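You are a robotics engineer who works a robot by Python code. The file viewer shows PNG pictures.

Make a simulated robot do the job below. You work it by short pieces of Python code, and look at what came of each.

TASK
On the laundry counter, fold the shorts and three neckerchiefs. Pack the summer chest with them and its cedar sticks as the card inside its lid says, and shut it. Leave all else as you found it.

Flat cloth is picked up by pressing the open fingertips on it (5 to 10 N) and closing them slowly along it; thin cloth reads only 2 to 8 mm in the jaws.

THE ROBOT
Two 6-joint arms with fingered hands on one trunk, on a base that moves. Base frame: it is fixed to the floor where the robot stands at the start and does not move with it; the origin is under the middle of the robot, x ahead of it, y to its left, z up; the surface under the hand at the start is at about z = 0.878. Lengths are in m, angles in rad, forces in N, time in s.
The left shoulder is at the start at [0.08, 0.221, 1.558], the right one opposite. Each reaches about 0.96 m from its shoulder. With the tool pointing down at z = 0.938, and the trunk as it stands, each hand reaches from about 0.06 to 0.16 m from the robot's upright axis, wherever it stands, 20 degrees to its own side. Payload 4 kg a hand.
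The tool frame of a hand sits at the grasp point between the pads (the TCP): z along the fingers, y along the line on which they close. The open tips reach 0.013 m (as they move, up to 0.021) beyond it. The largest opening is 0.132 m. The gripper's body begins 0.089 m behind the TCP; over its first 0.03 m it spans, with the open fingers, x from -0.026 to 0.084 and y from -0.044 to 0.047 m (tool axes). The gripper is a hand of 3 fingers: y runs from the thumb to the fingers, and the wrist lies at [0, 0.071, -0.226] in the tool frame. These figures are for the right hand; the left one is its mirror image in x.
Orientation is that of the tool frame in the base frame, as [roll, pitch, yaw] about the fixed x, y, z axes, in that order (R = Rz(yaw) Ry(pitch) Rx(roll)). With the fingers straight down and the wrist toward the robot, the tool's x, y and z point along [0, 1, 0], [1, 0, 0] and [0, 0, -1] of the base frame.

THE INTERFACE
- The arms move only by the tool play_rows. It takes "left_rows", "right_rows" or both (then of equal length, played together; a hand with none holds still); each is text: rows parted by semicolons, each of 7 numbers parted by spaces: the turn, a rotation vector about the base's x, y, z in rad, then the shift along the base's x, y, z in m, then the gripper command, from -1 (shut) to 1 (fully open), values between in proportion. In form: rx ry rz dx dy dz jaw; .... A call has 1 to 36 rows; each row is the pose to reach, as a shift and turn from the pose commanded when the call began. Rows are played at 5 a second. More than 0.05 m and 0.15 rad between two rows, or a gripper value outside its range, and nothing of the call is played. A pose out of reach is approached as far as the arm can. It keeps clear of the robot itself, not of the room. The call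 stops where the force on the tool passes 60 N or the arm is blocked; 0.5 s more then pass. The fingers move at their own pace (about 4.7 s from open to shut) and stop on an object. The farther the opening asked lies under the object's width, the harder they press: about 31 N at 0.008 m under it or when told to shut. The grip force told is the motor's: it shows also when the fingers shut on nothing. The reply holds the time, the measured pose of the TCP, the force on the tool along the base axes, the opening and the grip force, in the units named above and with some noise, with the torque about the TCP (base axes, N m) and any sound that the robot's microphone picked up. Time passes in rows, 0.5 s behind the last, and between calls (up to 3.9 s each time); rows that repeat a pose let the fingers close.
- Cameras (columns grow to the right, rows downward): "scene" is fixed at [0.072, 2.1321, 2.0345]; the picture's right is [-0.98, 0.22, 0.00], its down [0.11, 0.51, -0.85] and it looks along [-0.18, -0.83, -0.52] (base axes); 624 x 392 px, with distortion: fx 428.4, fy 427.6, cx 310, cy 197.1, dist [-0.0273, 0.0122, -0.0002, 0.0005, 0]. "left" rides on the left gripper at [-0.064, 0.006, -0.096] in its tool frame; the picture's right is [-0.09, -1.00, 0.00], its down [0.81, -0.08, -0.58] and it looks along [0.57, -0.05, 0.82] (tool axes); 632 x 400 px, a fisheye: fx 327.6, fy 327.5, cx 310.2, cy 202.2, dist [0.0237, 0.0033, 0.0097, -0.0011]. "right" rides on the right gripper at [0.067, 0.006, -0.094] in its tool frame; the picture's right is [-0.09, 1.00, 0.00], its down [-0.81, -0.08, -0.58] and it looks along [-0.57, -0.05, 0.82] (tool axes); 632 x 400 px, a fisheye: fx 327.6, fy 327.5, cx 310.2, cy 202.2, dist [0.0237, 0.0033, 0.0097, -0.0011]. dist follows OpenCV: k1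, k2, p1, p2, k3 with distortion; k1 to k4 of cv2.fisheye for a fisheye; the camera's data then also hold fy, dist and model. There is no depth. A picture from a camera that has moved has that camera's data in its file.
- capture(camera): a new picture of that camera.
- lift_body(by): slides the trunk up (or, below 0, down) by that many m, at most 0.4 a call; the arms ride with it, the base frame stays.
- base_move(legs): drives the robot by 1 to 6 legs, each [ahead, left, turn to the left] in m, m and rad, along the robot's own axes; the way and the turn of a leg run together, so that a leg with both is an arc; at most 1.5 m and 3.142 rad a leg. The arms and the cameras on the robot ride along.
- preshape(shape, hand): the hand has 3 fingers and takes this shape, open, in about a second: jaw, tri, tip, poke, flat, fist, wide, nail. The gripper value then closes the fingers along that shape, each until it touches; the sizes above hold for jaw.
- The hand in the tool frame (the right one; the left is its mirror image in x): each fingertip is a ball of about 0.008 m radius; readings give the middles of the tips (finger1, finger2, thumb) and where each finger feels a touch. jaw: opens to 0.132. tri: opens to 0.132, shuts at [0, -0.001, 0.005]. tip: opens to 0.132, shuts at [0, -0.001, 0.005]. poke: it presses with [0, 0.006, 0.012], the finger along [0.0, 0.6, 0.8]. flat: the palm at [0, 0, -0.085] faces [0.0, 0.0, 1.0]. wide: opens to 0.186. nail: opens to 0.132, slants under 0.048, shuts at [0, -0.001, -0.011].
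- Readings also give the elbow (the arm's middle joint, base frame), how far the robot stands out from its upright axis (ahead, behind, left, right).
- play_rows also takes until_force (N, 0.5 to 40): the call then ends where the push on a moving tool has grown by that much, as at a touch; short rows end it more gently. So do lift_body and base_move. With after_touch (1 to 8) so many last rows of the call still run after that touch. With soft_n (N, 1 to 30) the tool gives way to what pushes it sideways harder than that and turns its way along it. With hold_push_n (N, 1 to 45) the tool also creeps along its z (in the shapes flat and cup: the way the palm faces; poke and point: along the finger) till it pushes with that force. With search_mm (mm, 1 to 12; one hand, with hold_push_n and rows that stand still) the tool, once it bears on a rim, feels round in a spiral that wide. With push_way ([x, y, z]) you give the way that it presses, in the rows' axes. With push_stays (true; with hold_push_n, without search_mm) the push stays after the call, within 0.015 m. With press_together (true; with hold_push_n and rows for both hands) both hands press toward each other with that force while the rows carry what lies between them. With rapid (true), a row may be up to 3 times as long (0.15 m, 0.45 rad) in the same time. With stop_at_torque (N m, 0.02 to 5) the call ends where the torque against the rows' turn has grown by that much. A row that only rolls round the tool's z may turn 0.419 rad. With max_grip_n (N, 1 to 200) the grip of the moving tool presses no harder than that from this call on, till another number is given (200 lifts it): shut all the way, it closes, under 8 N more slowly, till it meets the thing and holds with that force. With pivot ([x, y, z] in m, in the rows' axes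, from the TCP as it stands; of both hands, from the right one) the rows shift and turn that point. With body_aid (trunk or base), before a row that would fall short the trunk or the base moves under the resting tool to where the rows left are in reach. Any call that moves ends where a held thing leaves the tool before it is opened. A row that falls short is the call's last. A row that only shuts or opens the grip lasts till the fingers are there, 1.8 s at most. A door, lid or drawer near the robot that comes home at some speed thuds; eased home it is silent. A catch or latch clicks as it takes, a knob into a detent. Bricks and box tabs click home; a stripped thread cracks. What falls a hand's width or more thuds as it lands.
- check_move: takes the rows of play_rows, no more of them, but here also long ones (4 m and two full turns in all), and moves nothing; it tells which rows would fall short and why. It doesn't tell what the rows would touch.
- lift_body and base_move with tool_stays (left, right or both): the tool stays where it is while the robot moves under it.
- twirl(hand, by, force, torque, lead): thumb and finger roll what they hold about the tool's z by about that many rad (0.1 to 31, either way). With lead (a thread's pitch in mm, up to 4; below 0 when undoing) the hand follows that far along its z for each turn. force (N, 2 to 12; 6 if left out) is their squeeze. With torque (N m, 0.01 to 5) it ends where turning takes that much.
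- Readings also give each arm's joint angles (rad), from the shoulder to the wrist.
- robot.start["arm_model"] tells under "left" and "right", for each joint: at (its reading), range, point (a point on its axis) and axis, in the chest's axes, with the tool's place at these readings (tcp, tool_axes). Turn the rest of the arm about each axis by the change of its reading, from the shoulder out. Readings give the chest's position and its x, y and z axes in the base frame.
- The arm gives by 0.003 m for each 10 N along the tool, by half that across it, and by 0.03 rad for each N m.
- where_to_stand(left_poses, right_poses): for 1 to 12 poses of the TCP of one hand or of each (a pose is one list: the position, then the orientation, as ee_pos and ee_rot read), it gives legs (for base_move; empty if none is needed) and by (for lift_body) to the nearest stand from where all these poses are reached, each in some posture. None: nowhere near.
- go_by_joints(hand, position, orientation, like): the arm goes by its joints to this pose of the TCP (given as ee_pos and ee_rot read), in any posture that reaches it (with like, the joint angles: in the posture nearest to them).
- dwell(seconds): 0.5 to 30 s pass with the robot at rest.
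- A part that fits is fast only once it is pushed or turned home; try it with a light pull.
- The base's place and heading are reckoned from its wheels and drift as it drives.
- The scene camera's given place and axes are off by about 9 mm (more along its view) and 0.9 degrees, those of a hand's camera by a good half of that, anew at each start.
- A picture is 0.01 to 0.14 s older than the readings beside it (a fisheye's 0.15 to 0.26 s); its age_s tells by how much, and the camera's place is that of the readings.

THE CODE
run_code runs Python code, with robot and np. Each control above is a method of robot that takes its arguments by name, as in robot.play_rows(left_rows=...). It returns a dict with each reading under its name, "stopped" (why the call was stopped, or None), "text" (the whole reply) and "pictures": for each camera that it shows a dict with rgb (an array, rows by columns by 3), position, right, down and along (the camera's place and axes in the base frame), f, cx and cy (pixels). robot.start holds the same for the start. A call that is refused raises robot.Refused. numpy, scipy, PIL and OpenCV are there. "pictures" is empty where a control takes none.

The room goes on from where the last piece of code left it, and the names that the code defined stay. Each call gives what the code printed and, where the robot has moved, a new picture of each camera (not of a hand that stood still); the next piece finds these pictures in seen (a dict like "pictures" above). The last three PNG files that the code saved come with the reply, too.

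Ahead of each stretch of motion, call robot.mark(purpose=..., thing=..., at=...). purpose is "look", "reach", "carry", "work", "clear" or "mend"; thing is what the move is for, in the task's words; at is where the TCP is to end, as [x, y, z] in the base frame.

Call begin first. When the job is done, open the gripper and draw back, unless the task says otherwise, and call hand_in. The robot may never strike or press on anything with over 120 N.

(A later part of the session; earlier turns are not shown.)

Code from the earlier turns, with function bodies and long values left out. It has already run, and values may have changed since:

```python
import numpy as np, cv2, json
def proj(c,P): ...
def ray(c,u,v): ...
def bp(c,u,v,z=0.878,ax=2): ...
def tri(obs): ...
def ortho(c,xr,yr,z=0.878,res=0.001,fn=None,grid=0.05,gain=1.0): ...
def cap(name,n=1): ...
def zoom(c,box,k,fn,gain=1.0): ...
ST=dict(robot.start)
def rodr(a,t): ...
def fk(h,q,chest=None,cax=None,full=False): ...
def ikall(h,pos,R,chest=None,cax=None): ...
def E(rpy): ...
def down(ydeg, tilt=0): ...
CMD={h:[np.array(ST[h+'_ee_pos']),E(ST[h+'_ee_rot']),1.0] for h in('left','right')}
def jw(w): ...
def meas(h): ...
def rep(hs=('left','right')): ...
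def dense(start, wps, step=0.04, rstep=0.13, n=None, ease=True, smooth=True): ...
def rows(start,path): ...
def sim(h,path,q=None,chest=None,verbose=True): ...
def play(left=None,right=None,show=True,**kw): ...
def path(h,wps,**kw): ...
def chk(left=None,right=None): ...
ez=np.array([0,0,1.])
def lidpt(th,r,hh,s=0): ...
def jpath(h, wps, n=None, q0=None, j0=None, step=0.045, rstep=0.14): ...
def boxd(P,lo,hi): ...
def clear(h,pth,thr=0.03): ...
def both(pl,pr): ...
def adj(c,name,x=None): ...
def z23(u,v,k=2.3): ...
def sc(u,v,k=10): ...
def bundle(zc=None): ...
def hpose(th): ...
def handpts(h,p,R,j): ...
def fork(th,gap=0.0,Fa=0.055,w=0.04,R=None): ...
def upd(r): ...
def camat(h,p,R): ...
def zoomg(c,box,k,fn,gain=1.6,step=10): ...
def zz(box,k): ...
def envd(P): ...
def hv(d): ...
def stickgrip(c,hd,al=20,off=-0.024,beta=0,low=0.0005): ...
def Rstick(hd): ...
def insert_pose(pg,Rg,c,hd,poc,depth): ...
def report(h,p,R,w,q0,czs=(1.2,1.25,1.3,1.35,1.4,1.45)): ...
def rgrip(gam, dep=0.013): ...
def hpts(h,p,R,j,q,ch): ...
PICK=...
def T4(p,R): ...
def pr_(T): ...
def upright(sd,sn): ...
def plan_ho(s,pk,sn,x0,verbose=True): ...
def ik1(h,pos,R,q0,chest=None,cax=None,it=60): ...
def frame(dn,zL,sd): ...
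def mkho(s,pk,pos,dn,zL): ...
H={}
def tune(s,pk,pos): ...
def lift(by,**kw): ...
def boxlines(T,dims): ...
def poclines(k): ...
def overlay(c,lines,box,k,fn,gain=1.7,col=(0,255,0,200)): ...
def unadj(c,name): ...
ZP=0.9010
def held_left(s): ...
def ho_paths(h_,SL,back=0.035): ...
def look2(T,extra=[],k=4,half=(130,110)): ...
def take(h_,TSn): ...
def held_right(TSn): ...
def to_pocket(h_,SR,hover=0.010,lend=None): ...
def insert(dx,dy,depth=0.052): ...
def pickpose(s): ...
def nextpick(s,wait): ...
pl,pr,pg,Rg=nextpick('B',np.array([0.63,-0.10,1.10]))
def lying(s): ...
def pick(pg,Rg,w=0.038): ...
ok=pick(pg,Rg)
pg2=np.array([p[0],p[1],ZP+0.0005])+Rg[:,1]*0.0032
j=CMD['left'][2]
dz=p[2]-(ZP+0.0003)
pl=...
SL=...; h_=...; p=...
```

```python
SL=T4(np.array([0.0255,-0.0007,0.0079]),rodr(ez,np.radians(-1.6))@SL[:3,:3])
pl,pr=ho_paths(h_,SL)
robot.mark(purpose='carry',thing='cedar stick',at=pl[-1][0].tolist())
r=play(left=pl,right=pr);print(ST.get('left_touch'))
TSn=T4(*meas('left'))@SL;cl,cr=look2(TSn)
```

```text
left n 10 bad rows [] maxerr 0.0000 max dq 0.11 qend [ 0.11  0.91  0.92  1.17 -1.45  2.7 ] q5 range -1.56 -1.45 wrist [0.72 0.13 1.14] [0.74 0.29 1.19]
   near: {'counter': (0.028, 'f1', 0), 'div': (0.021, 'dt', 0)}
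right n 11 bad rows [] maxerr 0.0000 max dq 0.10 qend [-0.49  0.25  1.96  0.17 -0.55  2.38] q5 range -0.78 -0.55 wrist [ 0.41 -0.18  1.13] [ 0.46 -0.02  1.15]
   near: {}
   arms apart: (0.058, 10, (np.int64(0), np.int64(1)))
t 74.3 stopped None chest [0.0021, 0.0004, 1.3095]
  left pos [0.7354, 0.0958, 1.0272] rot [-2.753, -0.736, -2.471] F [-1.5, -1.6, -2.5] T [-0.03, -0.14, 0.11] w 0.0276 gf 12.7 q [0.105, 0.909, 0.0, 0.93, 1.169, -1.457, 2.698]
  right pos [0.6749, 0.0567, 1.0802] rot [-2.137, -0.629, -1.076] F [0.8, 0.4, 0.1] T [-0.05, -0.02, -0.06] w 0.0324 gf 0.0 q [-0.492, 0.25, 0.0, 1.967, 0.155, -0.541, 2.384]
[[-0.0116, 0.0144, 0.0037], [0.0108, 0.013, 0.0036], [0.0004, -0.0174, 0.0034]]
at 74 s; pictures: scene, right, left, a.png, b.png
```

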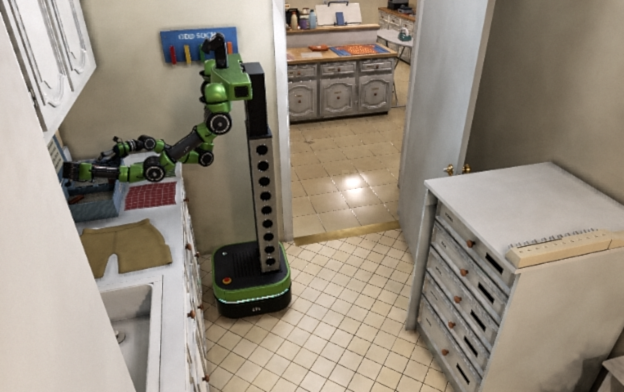

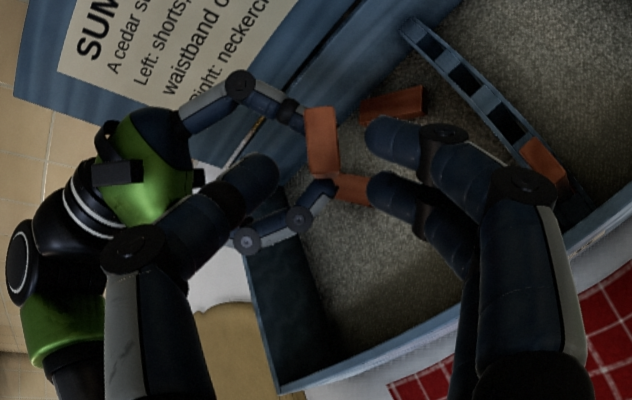

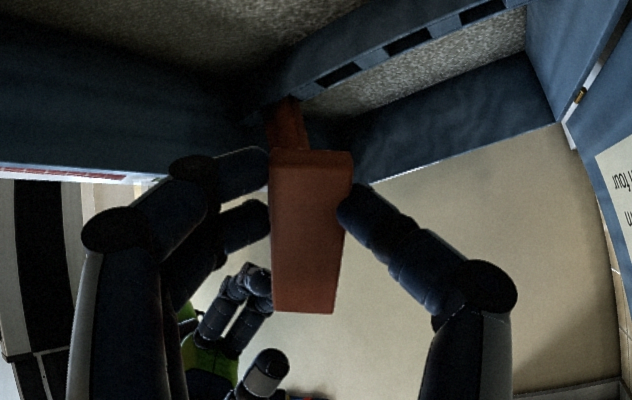

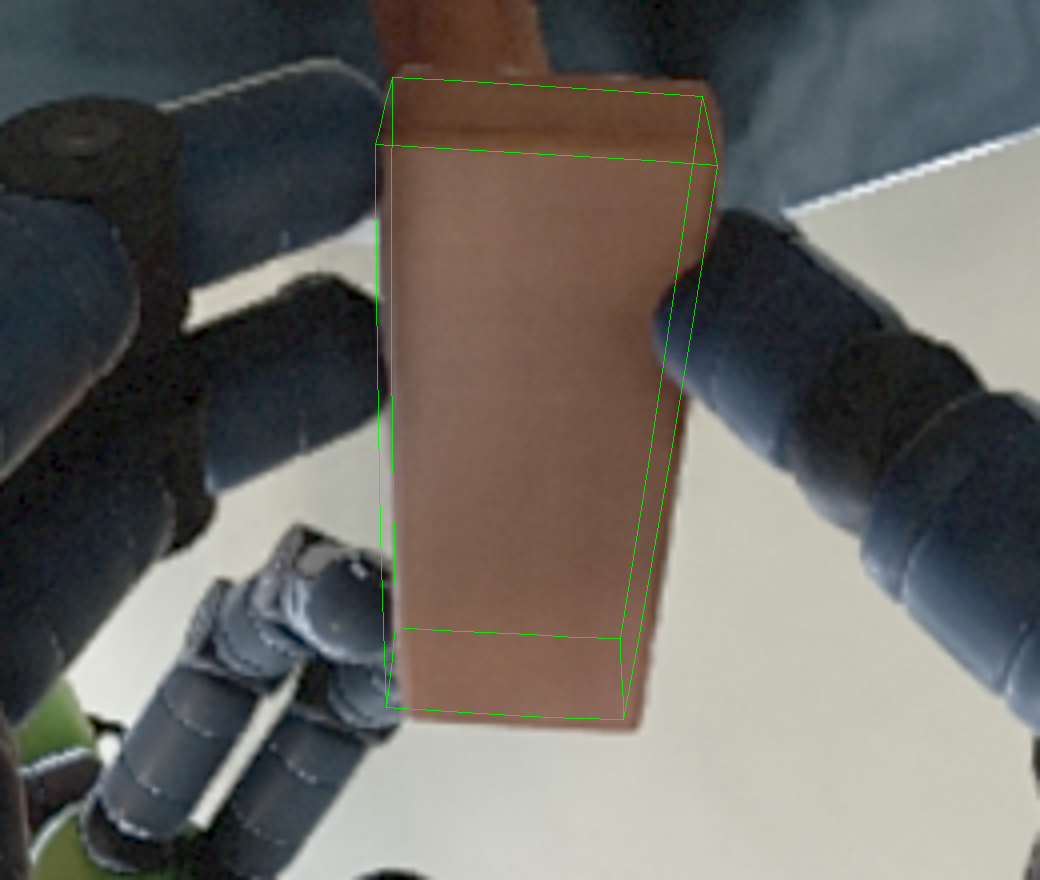

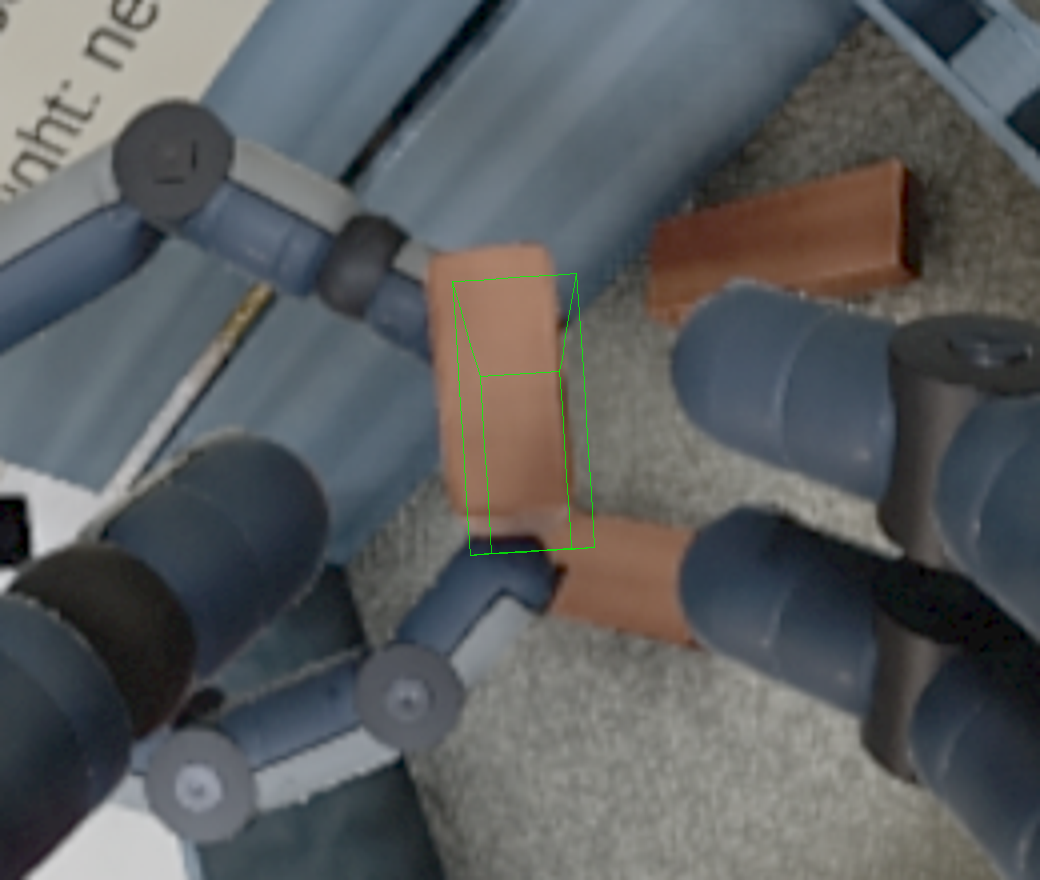

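```python
SL=T4(SL[:3,3]+[0,-0.0022,-0.0008],rodr([0,1,0],np.radians(1.7))@SL[:3,:3]);TSn=T4(*meas('left'))@SL
take(h_,TSn)
def touched(h): 
    t=ST.get(h+'_touch');return t is not None and all(x is not None for x in t)
if 0.007<ST['right_grip_width']<0.014 and touched('right'):
    SR=held_right(TSn);pl,pr=to_pocket(h_,SR)
    robot.mark(purpose='carry',thing='cedar stick',at=pr[-1][0].tolist())
    r=play(left=pl,right=pr);print(ST.get('right_touch'))
    TSn=T4(*meas('right'))@SR;cl,cr=look2(TSn,poclines(h_['pk'])+poclines(h_['pk']+1),k=5,half=(110,100))
```

```text
t 77.6 stopped None chest [0.0022, 0.0004, 1.3095]
  right pos [0.7025, 0.0659, 1.0602] rot [-2.171, -0.636, -1.078] F [1.2, 1.0, 0.3] T [-0.06, 0.03, -0.14] w 0.012 gf 13.7 q [-0.492, 0.304, 0.0, 1.841, 0.122, -0.494, 2.4]
[[0.0118, 0.0127, 0.0047], [-0.0119, 0.013, 0.0045], [0.0002, -0.0116, 0.0022]] [[0.0113, 0.008, 0.0048], [-0.0119, 0.008, 0.0042], [-0.0003, -0.0059, 0.0031]] [-2.6, -1.7, -0.6] [[-0.0111, 0.0146, 0.0048], [0.0107, 0.0143, 0.0042], [-0.0004, -0.0159, 0.0042]]
centre y 0.00015298108195149762 fingers 0.0006250000000000006 normal [-0.0032 -1.     -0.0032]
left n 6 bad rows [] maxerr 0.0002 max dq 0.05 qend [ 0.18  1.06  0.78  1.19 -1.52  2.68] q5 range -1.52 -1.45 wrist [0.74 0.29 1.16] [0.75 0.34 1.21]
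   near: {}
right n 12 bad rows [] maxerr 0.0001 max dq 0.15 qend [-0.25  0.61  1.59  0.57 -1.52  1.76] q5 range -1.52 -0.5 wrist [ 0.48 -0.09  1.12] [ 0.61 -0.01  1.2 ]
   near: {}
   arms apart: (0.026, 0, (np.int64(0), np.int64(1)))
t 81.4 stopped None chest [0.0025, 0.0005, 1.3095]
  left pos [0.7541, 0.1478, 1.0787] rot [-2.753, -0.736, -2.471] F [-2.5, -1.7, -1.7] T [0.02, -0.27, 0.24] w 0.0444 gf 0.0 q [0.178, 1.058, 0.0, 0.791, 1.19, -1.525, 2.679]
  right pos [0.7243, -0.0076, 1.0028] rot [3.14, -0.56, 0.036] F [0.1, 0.7, 1.2] T [-0.14, 0.08, -0.06] w 0.0117 gf 14.1 q [-0.257, 0.606, 0.0, 1.6, 0.567, -1.52, 1.761]
[[0.0112, 0.0073, 0.0051], [-0.012, 0.0082, 0.0039], [-0.0004, -0.0065, 0.0032]]
at 81 s; pictures: scene, right, left, a.png, b.png
```

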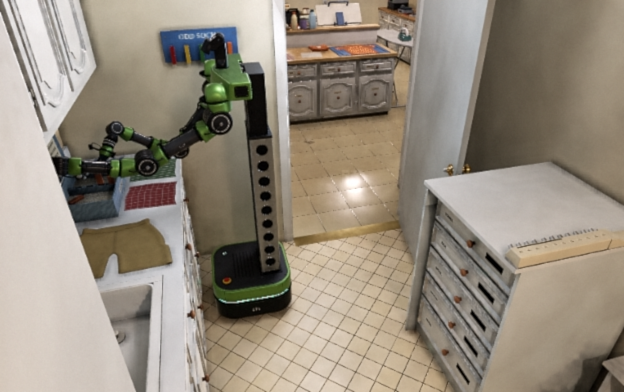

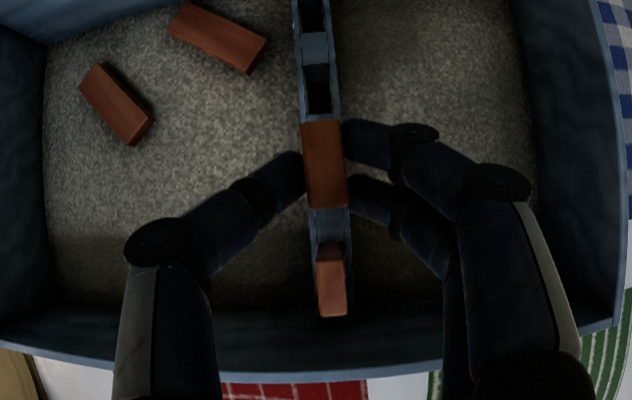

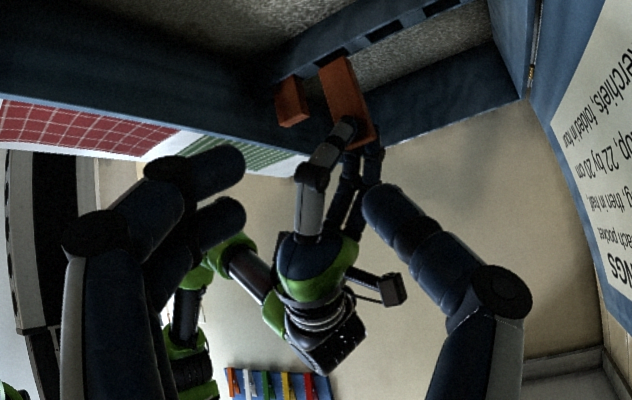

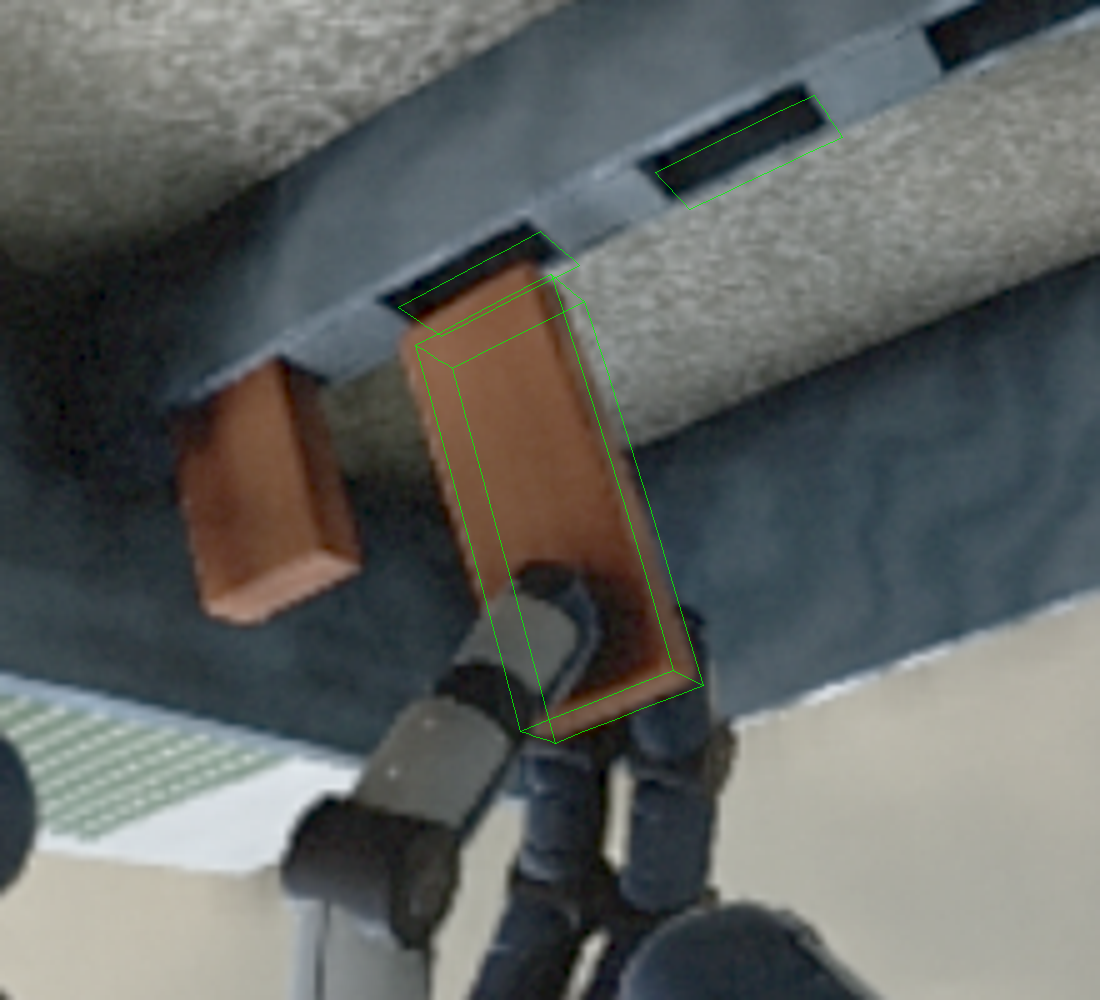

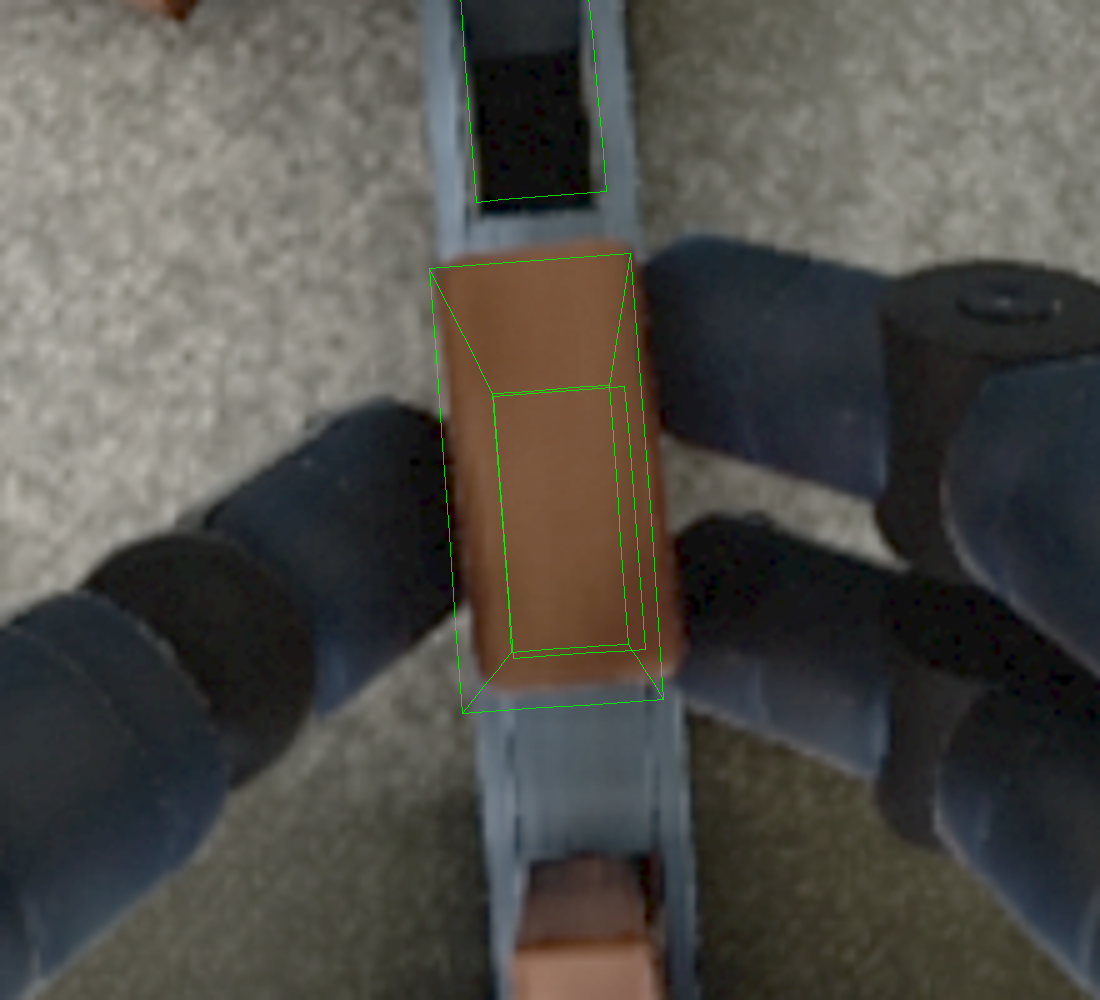

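```python
TSn=insert(0.0,0.0002)
if TSn[2,3]-0.04<0.893:
    pl,pr,pg,Rg=nextpick('C',np.array([0.66,-0.06,1.10]))
```

```text
t 84.8 stopped stopped in row 13 (right hand): the force on the tool changed by as much as was asked; the commanded pose now lies on the row's line, as far along as the tool got chest [0.0023, 0.0005, 1.3094]
  right pos [0.7243, -0.0073, 0.9578] rot [-3.141, -0.56, 0.035] F [-0.3, 0.3, 2.5] T [-0.12, 0.02, -0.06] w 0.0117 gf 13.8 q [-0.258, 0.55, 0.0, 1.552, 0.572, -1.431, 1.705]
went down 0.04566556882343442 [[0.0111, 0.0072, 0.005], [-0.0116, 0.0079, 0.0039], [0.0005, -0.0063, 0.0032]]
stick bottom z 0.8883335430679606
left n 12 bad rows [] maxerr 0.0000 max dq 0.11 qend [ 0.01  1.03  0.72  0.5  -1.26  2.31] q5 range -1.52 -1.26 wrist [0.75 0.23 1.17] [0.78 0.34 1.24]
   near: {'chest': (0.027, 'kt', 11), 'lid': (0.018, 'cam', 9)}
right n 11 bad rows [] maxerr 0.0000 max dq 0.14 qend [-0.19  0.19  2.17  0.63 -0.83  2.07] q5 range -1.49 -0.83 wrist [ 0.45 -0.15  1.15] [ 0.61 -0.08  1.2 ]
   near: {'div': (0.018, 'f2', 0)}
   arms apart: (0.112, 3, (np.int64(0), np.int64(8)))
at 85 s; pictures: scene, right
```

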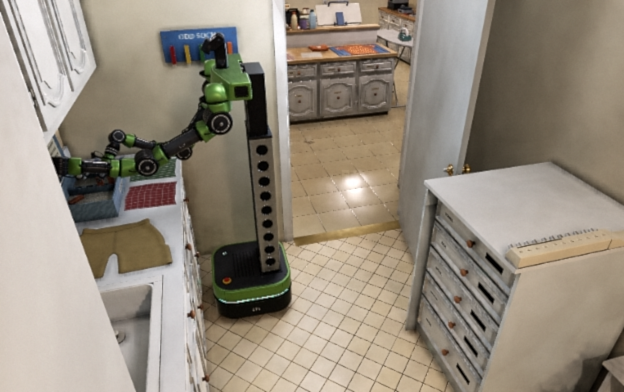

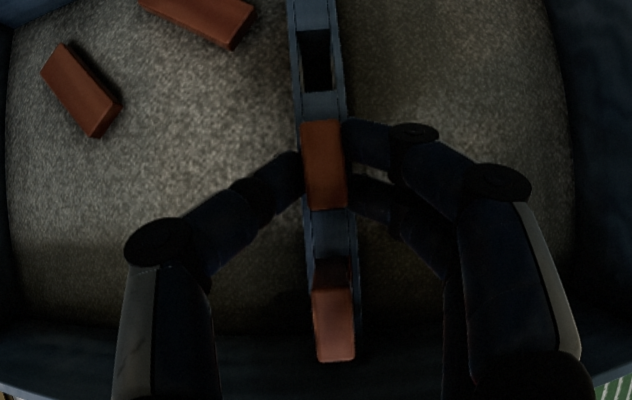

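```python
PICK['C']=dict(al=3,off=0.021)
pl,pr,pg,Rg=nextpick('C',np.array([0.66,-0.06,1.10]))
robot.mark(purpose='reach',thing='cedar stick',at=pg.tolist())
r=play(left=pl,right=pr)
cl,cr=look2(lying('C'),k=4)
```

```text
left n 13 bad rows [] maxerr 0.0000 max dq 0.11 qend [ 0.    0.98  0.81  0.46 -1.27  2.32] q5 range -1.52 -1.27 wrist [0.75 0.22 1.17] [0.77 0.34 1.24]
   near: {'lid': (0.022, 'cam', 10)}
right n 11 bad rows [] maxerr 0.0000 max dq 0.14 qend [-0.19  0.19  2.17  0.63 -0.83  2.07] q5 range -1.49 -0.83 wrist [ 0.45 -0.15  1.15] [ 0.61 -0.08  1.2 ]
   near: {'div': (0.018, 'f2', 0)}
   arms apart: (0.112, 3, (np.int64(0), np.int64(8)))
t 88.7 stopped None chest [0.0021, 0.0, 1.3095]
  left pos [0.8131, 0.1779, 0.9466] rot [3.128, 0.051, -2.364] F [-0.8, 0.1, -0.9] T [0.01, -0.18, -0.01] w 0.0386 gf 0.0 q [-0.003, 0.986, 0.0, 0.81, 0.456, -1.278, 2.318]
  right pos [0.6606, -0.0609, 1.1] rot [-2.209, -0.643, -0.968] F [0.6, 1.1, 0.6] T [-0.11, 0.07, -0.15] w 0.0313 gf 0.1 q [-0.192, 0.185, 0.0, 2.169, 0.623, -0.834, 2.07]
at 89 s; pictures: scene, right, left, a.png, b.png
```

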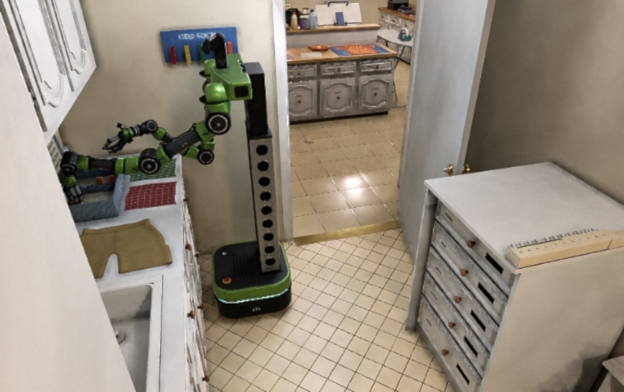

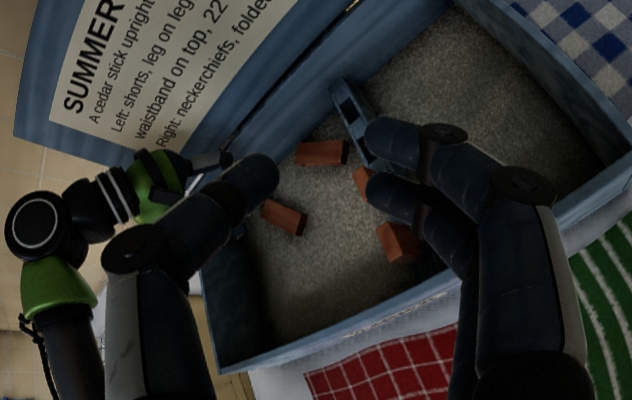

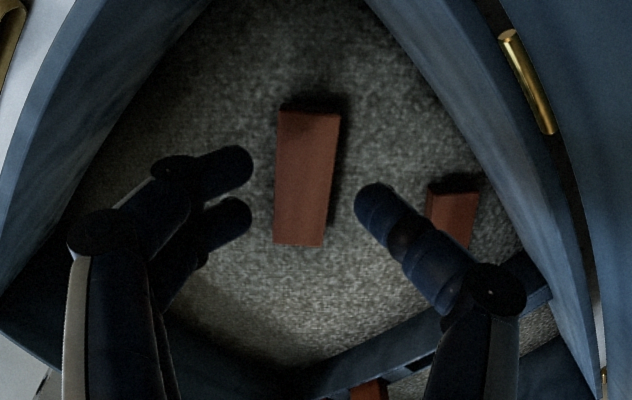

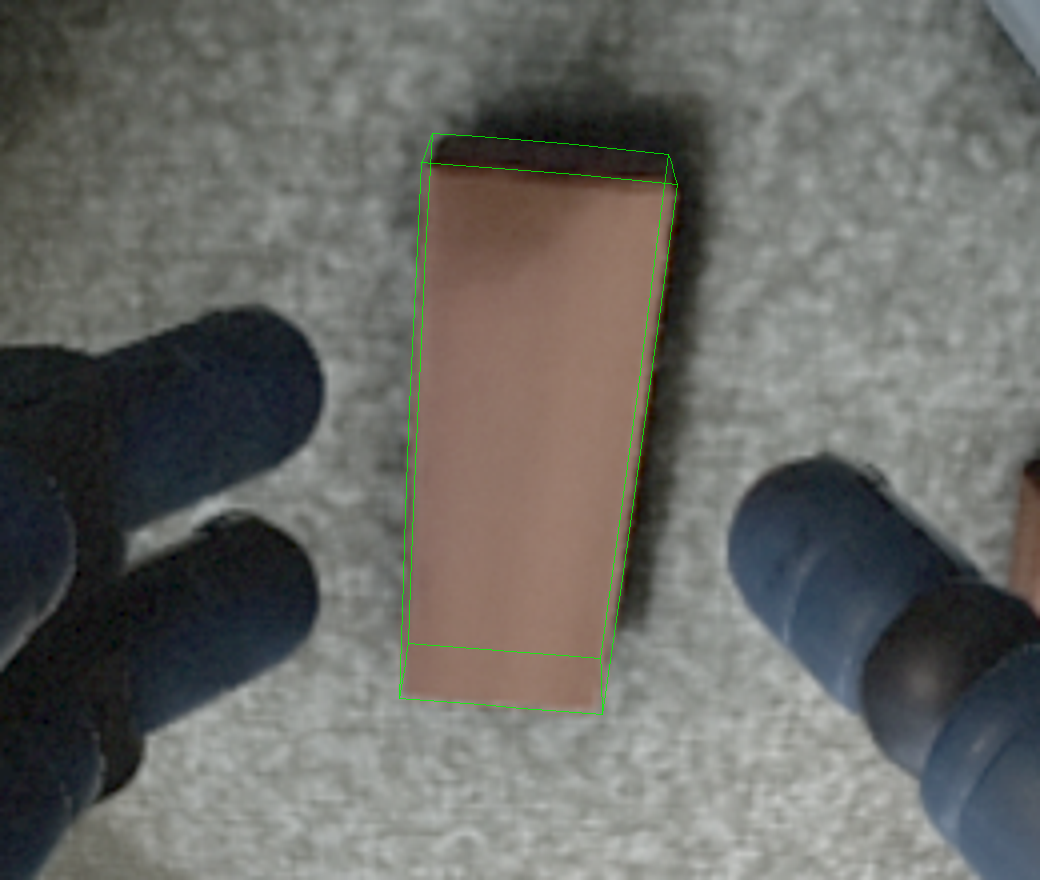

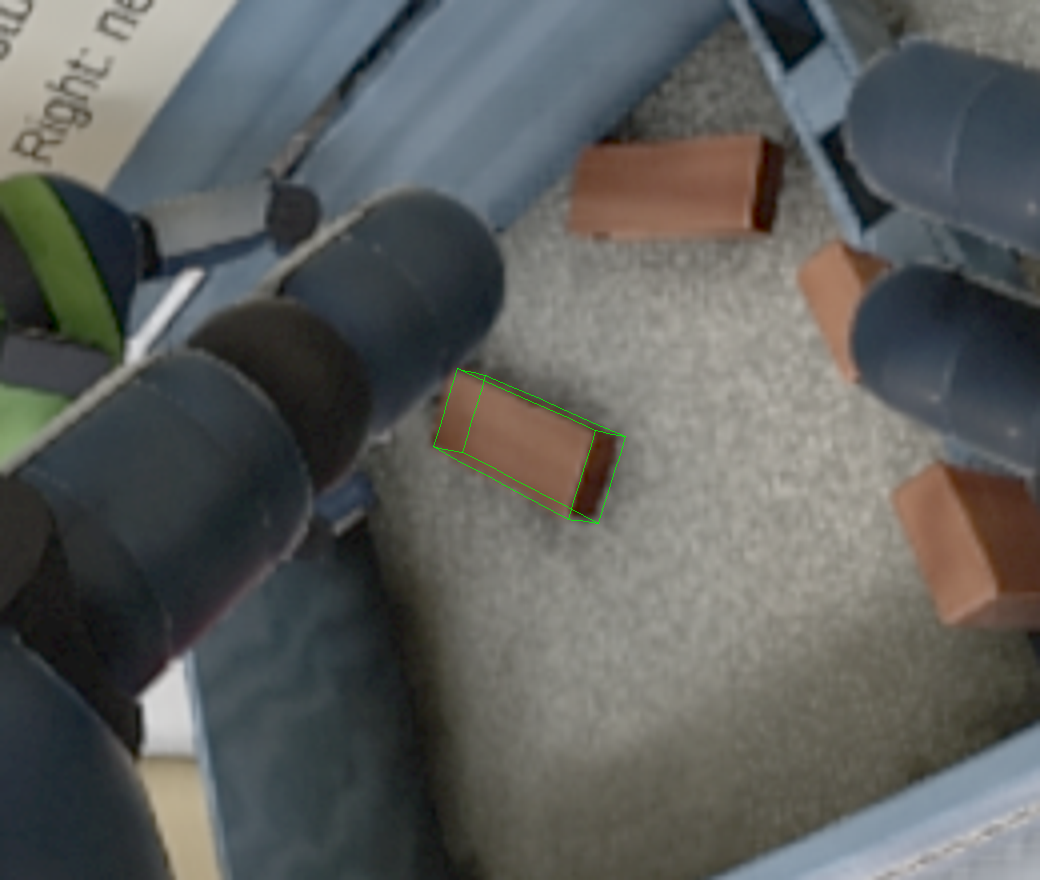

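```python
def pick(pg,Rg):
    j=CMD['left'][2]
    r=play(left=path('left',[(pg+[0,0,0.012],Rg,j)],step=0.02),show=False)
    r=play(left=path('left',[(pg,Rg,j)],step=0.004,ease=False),until_force=4)
    p=CMD['left'][0]
    if p[2]>pg[2]+0.0025: print('STOPPED HIGH',ST.get('left_touch'));return False
    p=np.array([pg[0],pg[1],max(p[2],pg[2])])
    r=play(left=[(p,Rg,jw(0.028)),(p,Rg,jw(0.015)),(p,Rg,jw(0.015))],max_grip_n=12);print(ST['left_fingertips'],ST.get('left_touch'))
    return 0.024<ST['left_grip_width']<0.032 and touched('left')
if pick(pg,Rg):
    h_=H['C'];SL=held_left('C');pl,pr=ho_paths(h_,SL)
    robot.mark(purpose='carry',thing='cedar stick',at=pl[-1][0].tolist())
    r=play(left=pl,right=pr);print(ST.get('left_touch'))
    TSn=T4(*meas('left'))@SL;cl,cr=look2(TSn)
```

```text
t 91.7 stopped None chest [0.0022, 0.0001, 1.3095]
  left pos [0.8134, 0.1789, 0.9018] rot [3.128, 0.049, -2.364] F [-0.3, -0.4, -0.1] T [0.1, -0.11, -0.01] w 0.0386 gf 0.0 q [-0.002, 0.977, 0.0, 0.698, 0.476, -1.171, 2.26]
t 92.9 stopped None chest [0.0021, 0.0001, 1.3095]
  left pos [0.8134, 0.1788, 0.9017] rot [3.128, 0.049, -2.364] F [-0.5, -0.2, -0.7] T [0.07, -0.13, -0.01] w 0.0285 gf 11.7 q [-0.002, 0.977, 0.0, 0.698, 0.476, -1.171, 2.26]
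[[-0.0113, 0.0215, 0.0046], [0.0122, 0.0221, 0.005], [0.0001, -0.0199, 0.0034]] [[-0.0102, 0.0159, 0.0052], [0.0119, 0.016, 0.0038], [0.0006, -0.014, 0.0026]]
lay [0.0205 0.0007 0.0079] [-0.9988  0.0071  0.0491] fingers say y 0.0009499999999999995 yaw 1.4625532190978587
left n 9 bad rows [] maxerr 0.0000 max dq 0.11 qend [ 0.13  0.97  0.83  1.09 -1.38  2.79] q5 range -1.38 -1.2 wrist [0.75 0.22 1.15] [0.76 0.31 1.18]
   near: {'counter': (0.029, 'f1', 0), 'chest': (0.029, 'kt', 0), 'lid': (0.023, 'cam', 0)}
right n 10 bad rows [] maxerr 0.0000 max dq 0.07 qend [-0.45  0.37  1.84  0.33 -0.62  2.24] q5 range -0.83 -0.62 wrist [ 0.45 -0.15  1.15] [ 0.5  -0.02  1.16]
   near: {}
   arms apart: (0.052, 9, (np.int64(0), np.int64(1)))
t 96.2 stopped None chest [0.0023, 0.0005, 1.3095]
  left pos [0.7616, 0.1148, 1.0303] rot [-2.868, -0.777, -2.259] F [-1.9, -0.7, -2.3] T [-0.11, -0.2, 0.18] w 0.0281 gf 11.9 q [0.124, 0.976, 0.0, 0.831, 1.087, -1.388, 2.787]
  right pos [0.7102, 0.0722, 1.0844] rot [-2.203, -0.641, -0.972] F [0.7, 0.6, -0.1] T [-0.05, -0.03, -0.08] w 0.0313 gf 0.1 q [-0.456, 0.361, 0.0, 1.85, 0.321, -0.611, 2.243]
[[-0.0113, 0.0165, 0.0049], [0.0122, 0.0153, 0.0047], [0.0003, -0.0139, 0.0036]]
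at 96 s; pictures: scene, right, left, a.png, b.png
```

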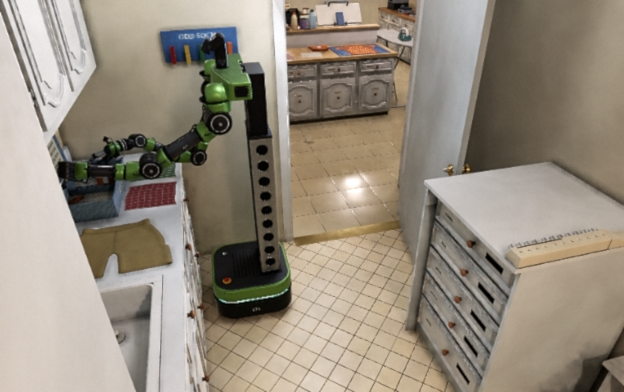

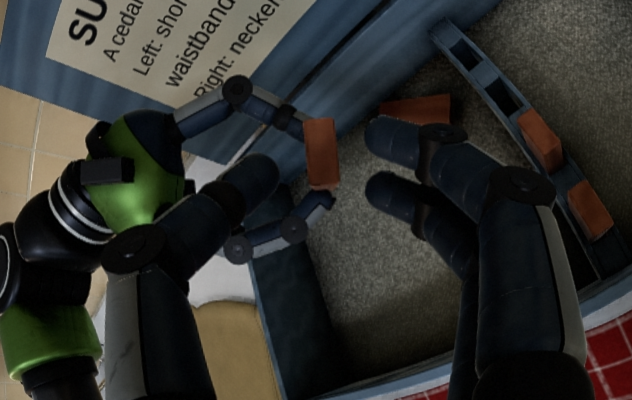

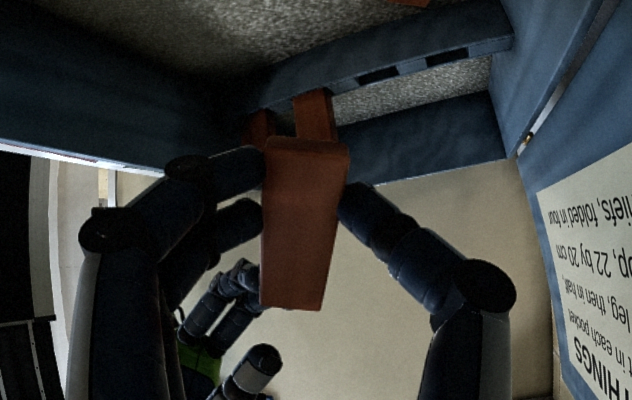

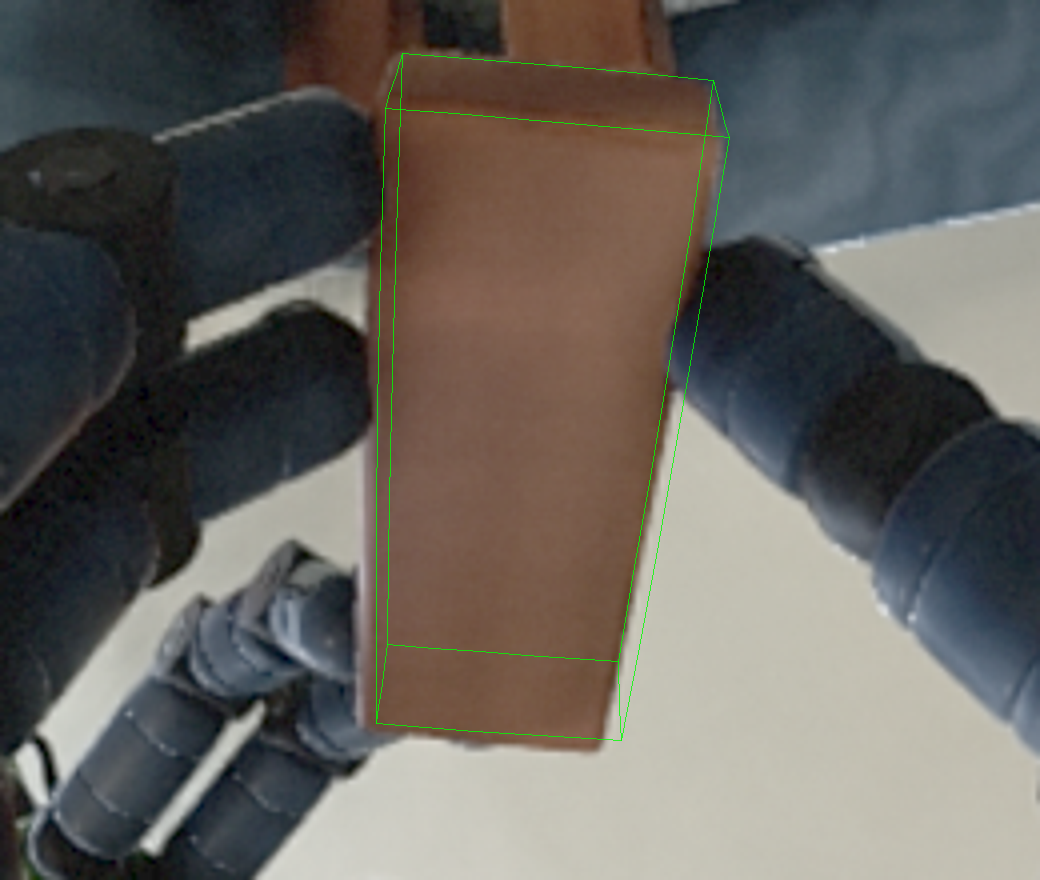

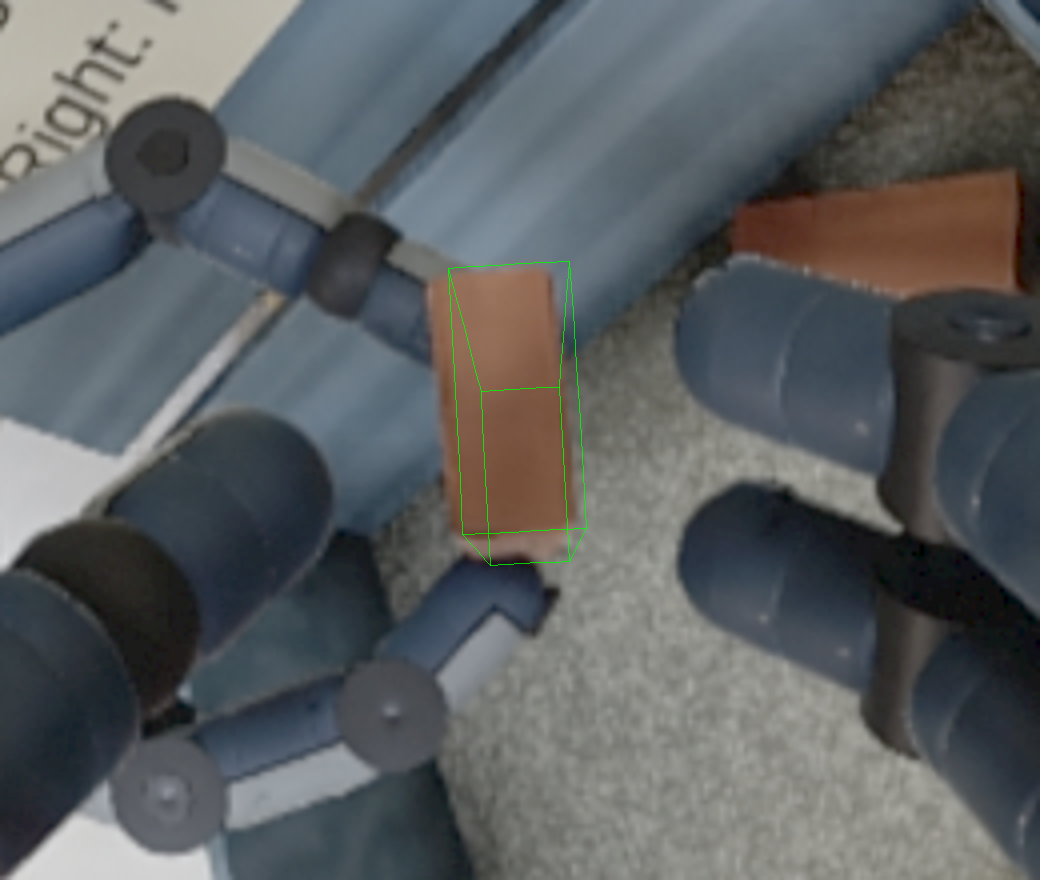

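```python
SL=T4(SL[:3,3]+[0,0.0005,-0.0004],rodr(ez,np.radians(1.4))@rodr([0,1,0],np.radians(1.1))@SL[:3,:3]);TSn=T4(*meas('left'))@SL
take(h_,TSn)
if 0.007<ST['right_grip_width']<0.014 and touched('right'):
    SR=held_right(TSn);pl,pr=to_pocket(h_,SR)
    robot.mark(purpose='carry',thing='cedar stick',at=pr[-1][0].tolist())
    r=play(left=pl,right=pr);print(ST.get('right_touch'))
    TSn=T4(*meas('right'))@SR;cl,cr=look2(TSn,poclines(h_['pk'])+poclines(h_['pk']+1),k=5,half=(110,100))
```

```text
t 98.9 stopped None chest [0.0023, 0.0005, 1.3095]
  right pos [0.7333, 0.0849, 1.061] rot [-2.214, -0.66, -1.001] F [0.7, 0.6, 0.7] T [-0.1, 0.05, -0.13] w 0.0122 gf 14.3 q [-0.476, 0.398, 0.0, 1.719, 0.257, -0.517, 2.26]
[[0.0123, 0.0131, 0.0053], [-0.0122, 0.0123, 0.0045], [0.0003, -0.0129, 0.0028]] [[0.0107, 0.007, 0.0036], [-0.0116, 0.0072, 0.0049], [-0.0004, -0.0076, 0.0034]] [-3.2, -0.5, -1.7] [[-0.0106, 0.0147, 0.0047], [0.0122, 0.016, 0.0038], [0.0002, -0.014, 0.0042]]
centre y -0.0004798420357935429 fingers -0.00010000000000000026 normal [ 0.0028 -1.     -0.0015]
left n 6 bad rows [] maxerr 0.0002 max dq 0.06 qend [ 0.2   1.12  0.68  1.11 -1.44  2.76] q5 range -1.44 -1.38 wrist [0.75 0.31 1.17] [0.76 0.36 1.22]
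   near: {}
right n 12 bad rows [] maxerr 0.0001 max dq 0.13 qend [-0.24  0.71  1.39  0.58 -1.39  1.64] q5 range -1.39 -0.52 wrist [ 0.52 -0.08  1.12] [0.65 0.   1.19]
   near: {}
   arms apart: (0.019, 0, (np.int64(0), np.int64(1)))
t 102.6 stopped None chest [0.0026, 0.0005, 1.3095]
  left pos [0.7767, 0.1671, 1.082] rot [-2.868, -0.777, -2.257] F [-2.0, -1.1, -1.3] T [0.02, -0.24, 0.2] w 0.0439 gf 0.1 q [0.195, 1.124, 0.0, 0.684, 1.108, -1.45, 2.758]
  right pos [0.7808, -0.0071, 1.0044] rot [3.135, -0.641, 0.051] F [0.0, 0.3, 0.6] T [-0.07, 0.03, -0.04] w 0.0122 gf 13.9 q [-0.237, 0.695, 0.0, 1.408, 0.583, -1.391, 1.63]
[[0.0112, 0.0072, 0.0039], [-0.012, 0.0089, 0.0054], [0.0002, -0.0057, 0.003]]
at 103 s; pictures: scene, right, left, a.png, b.png
```

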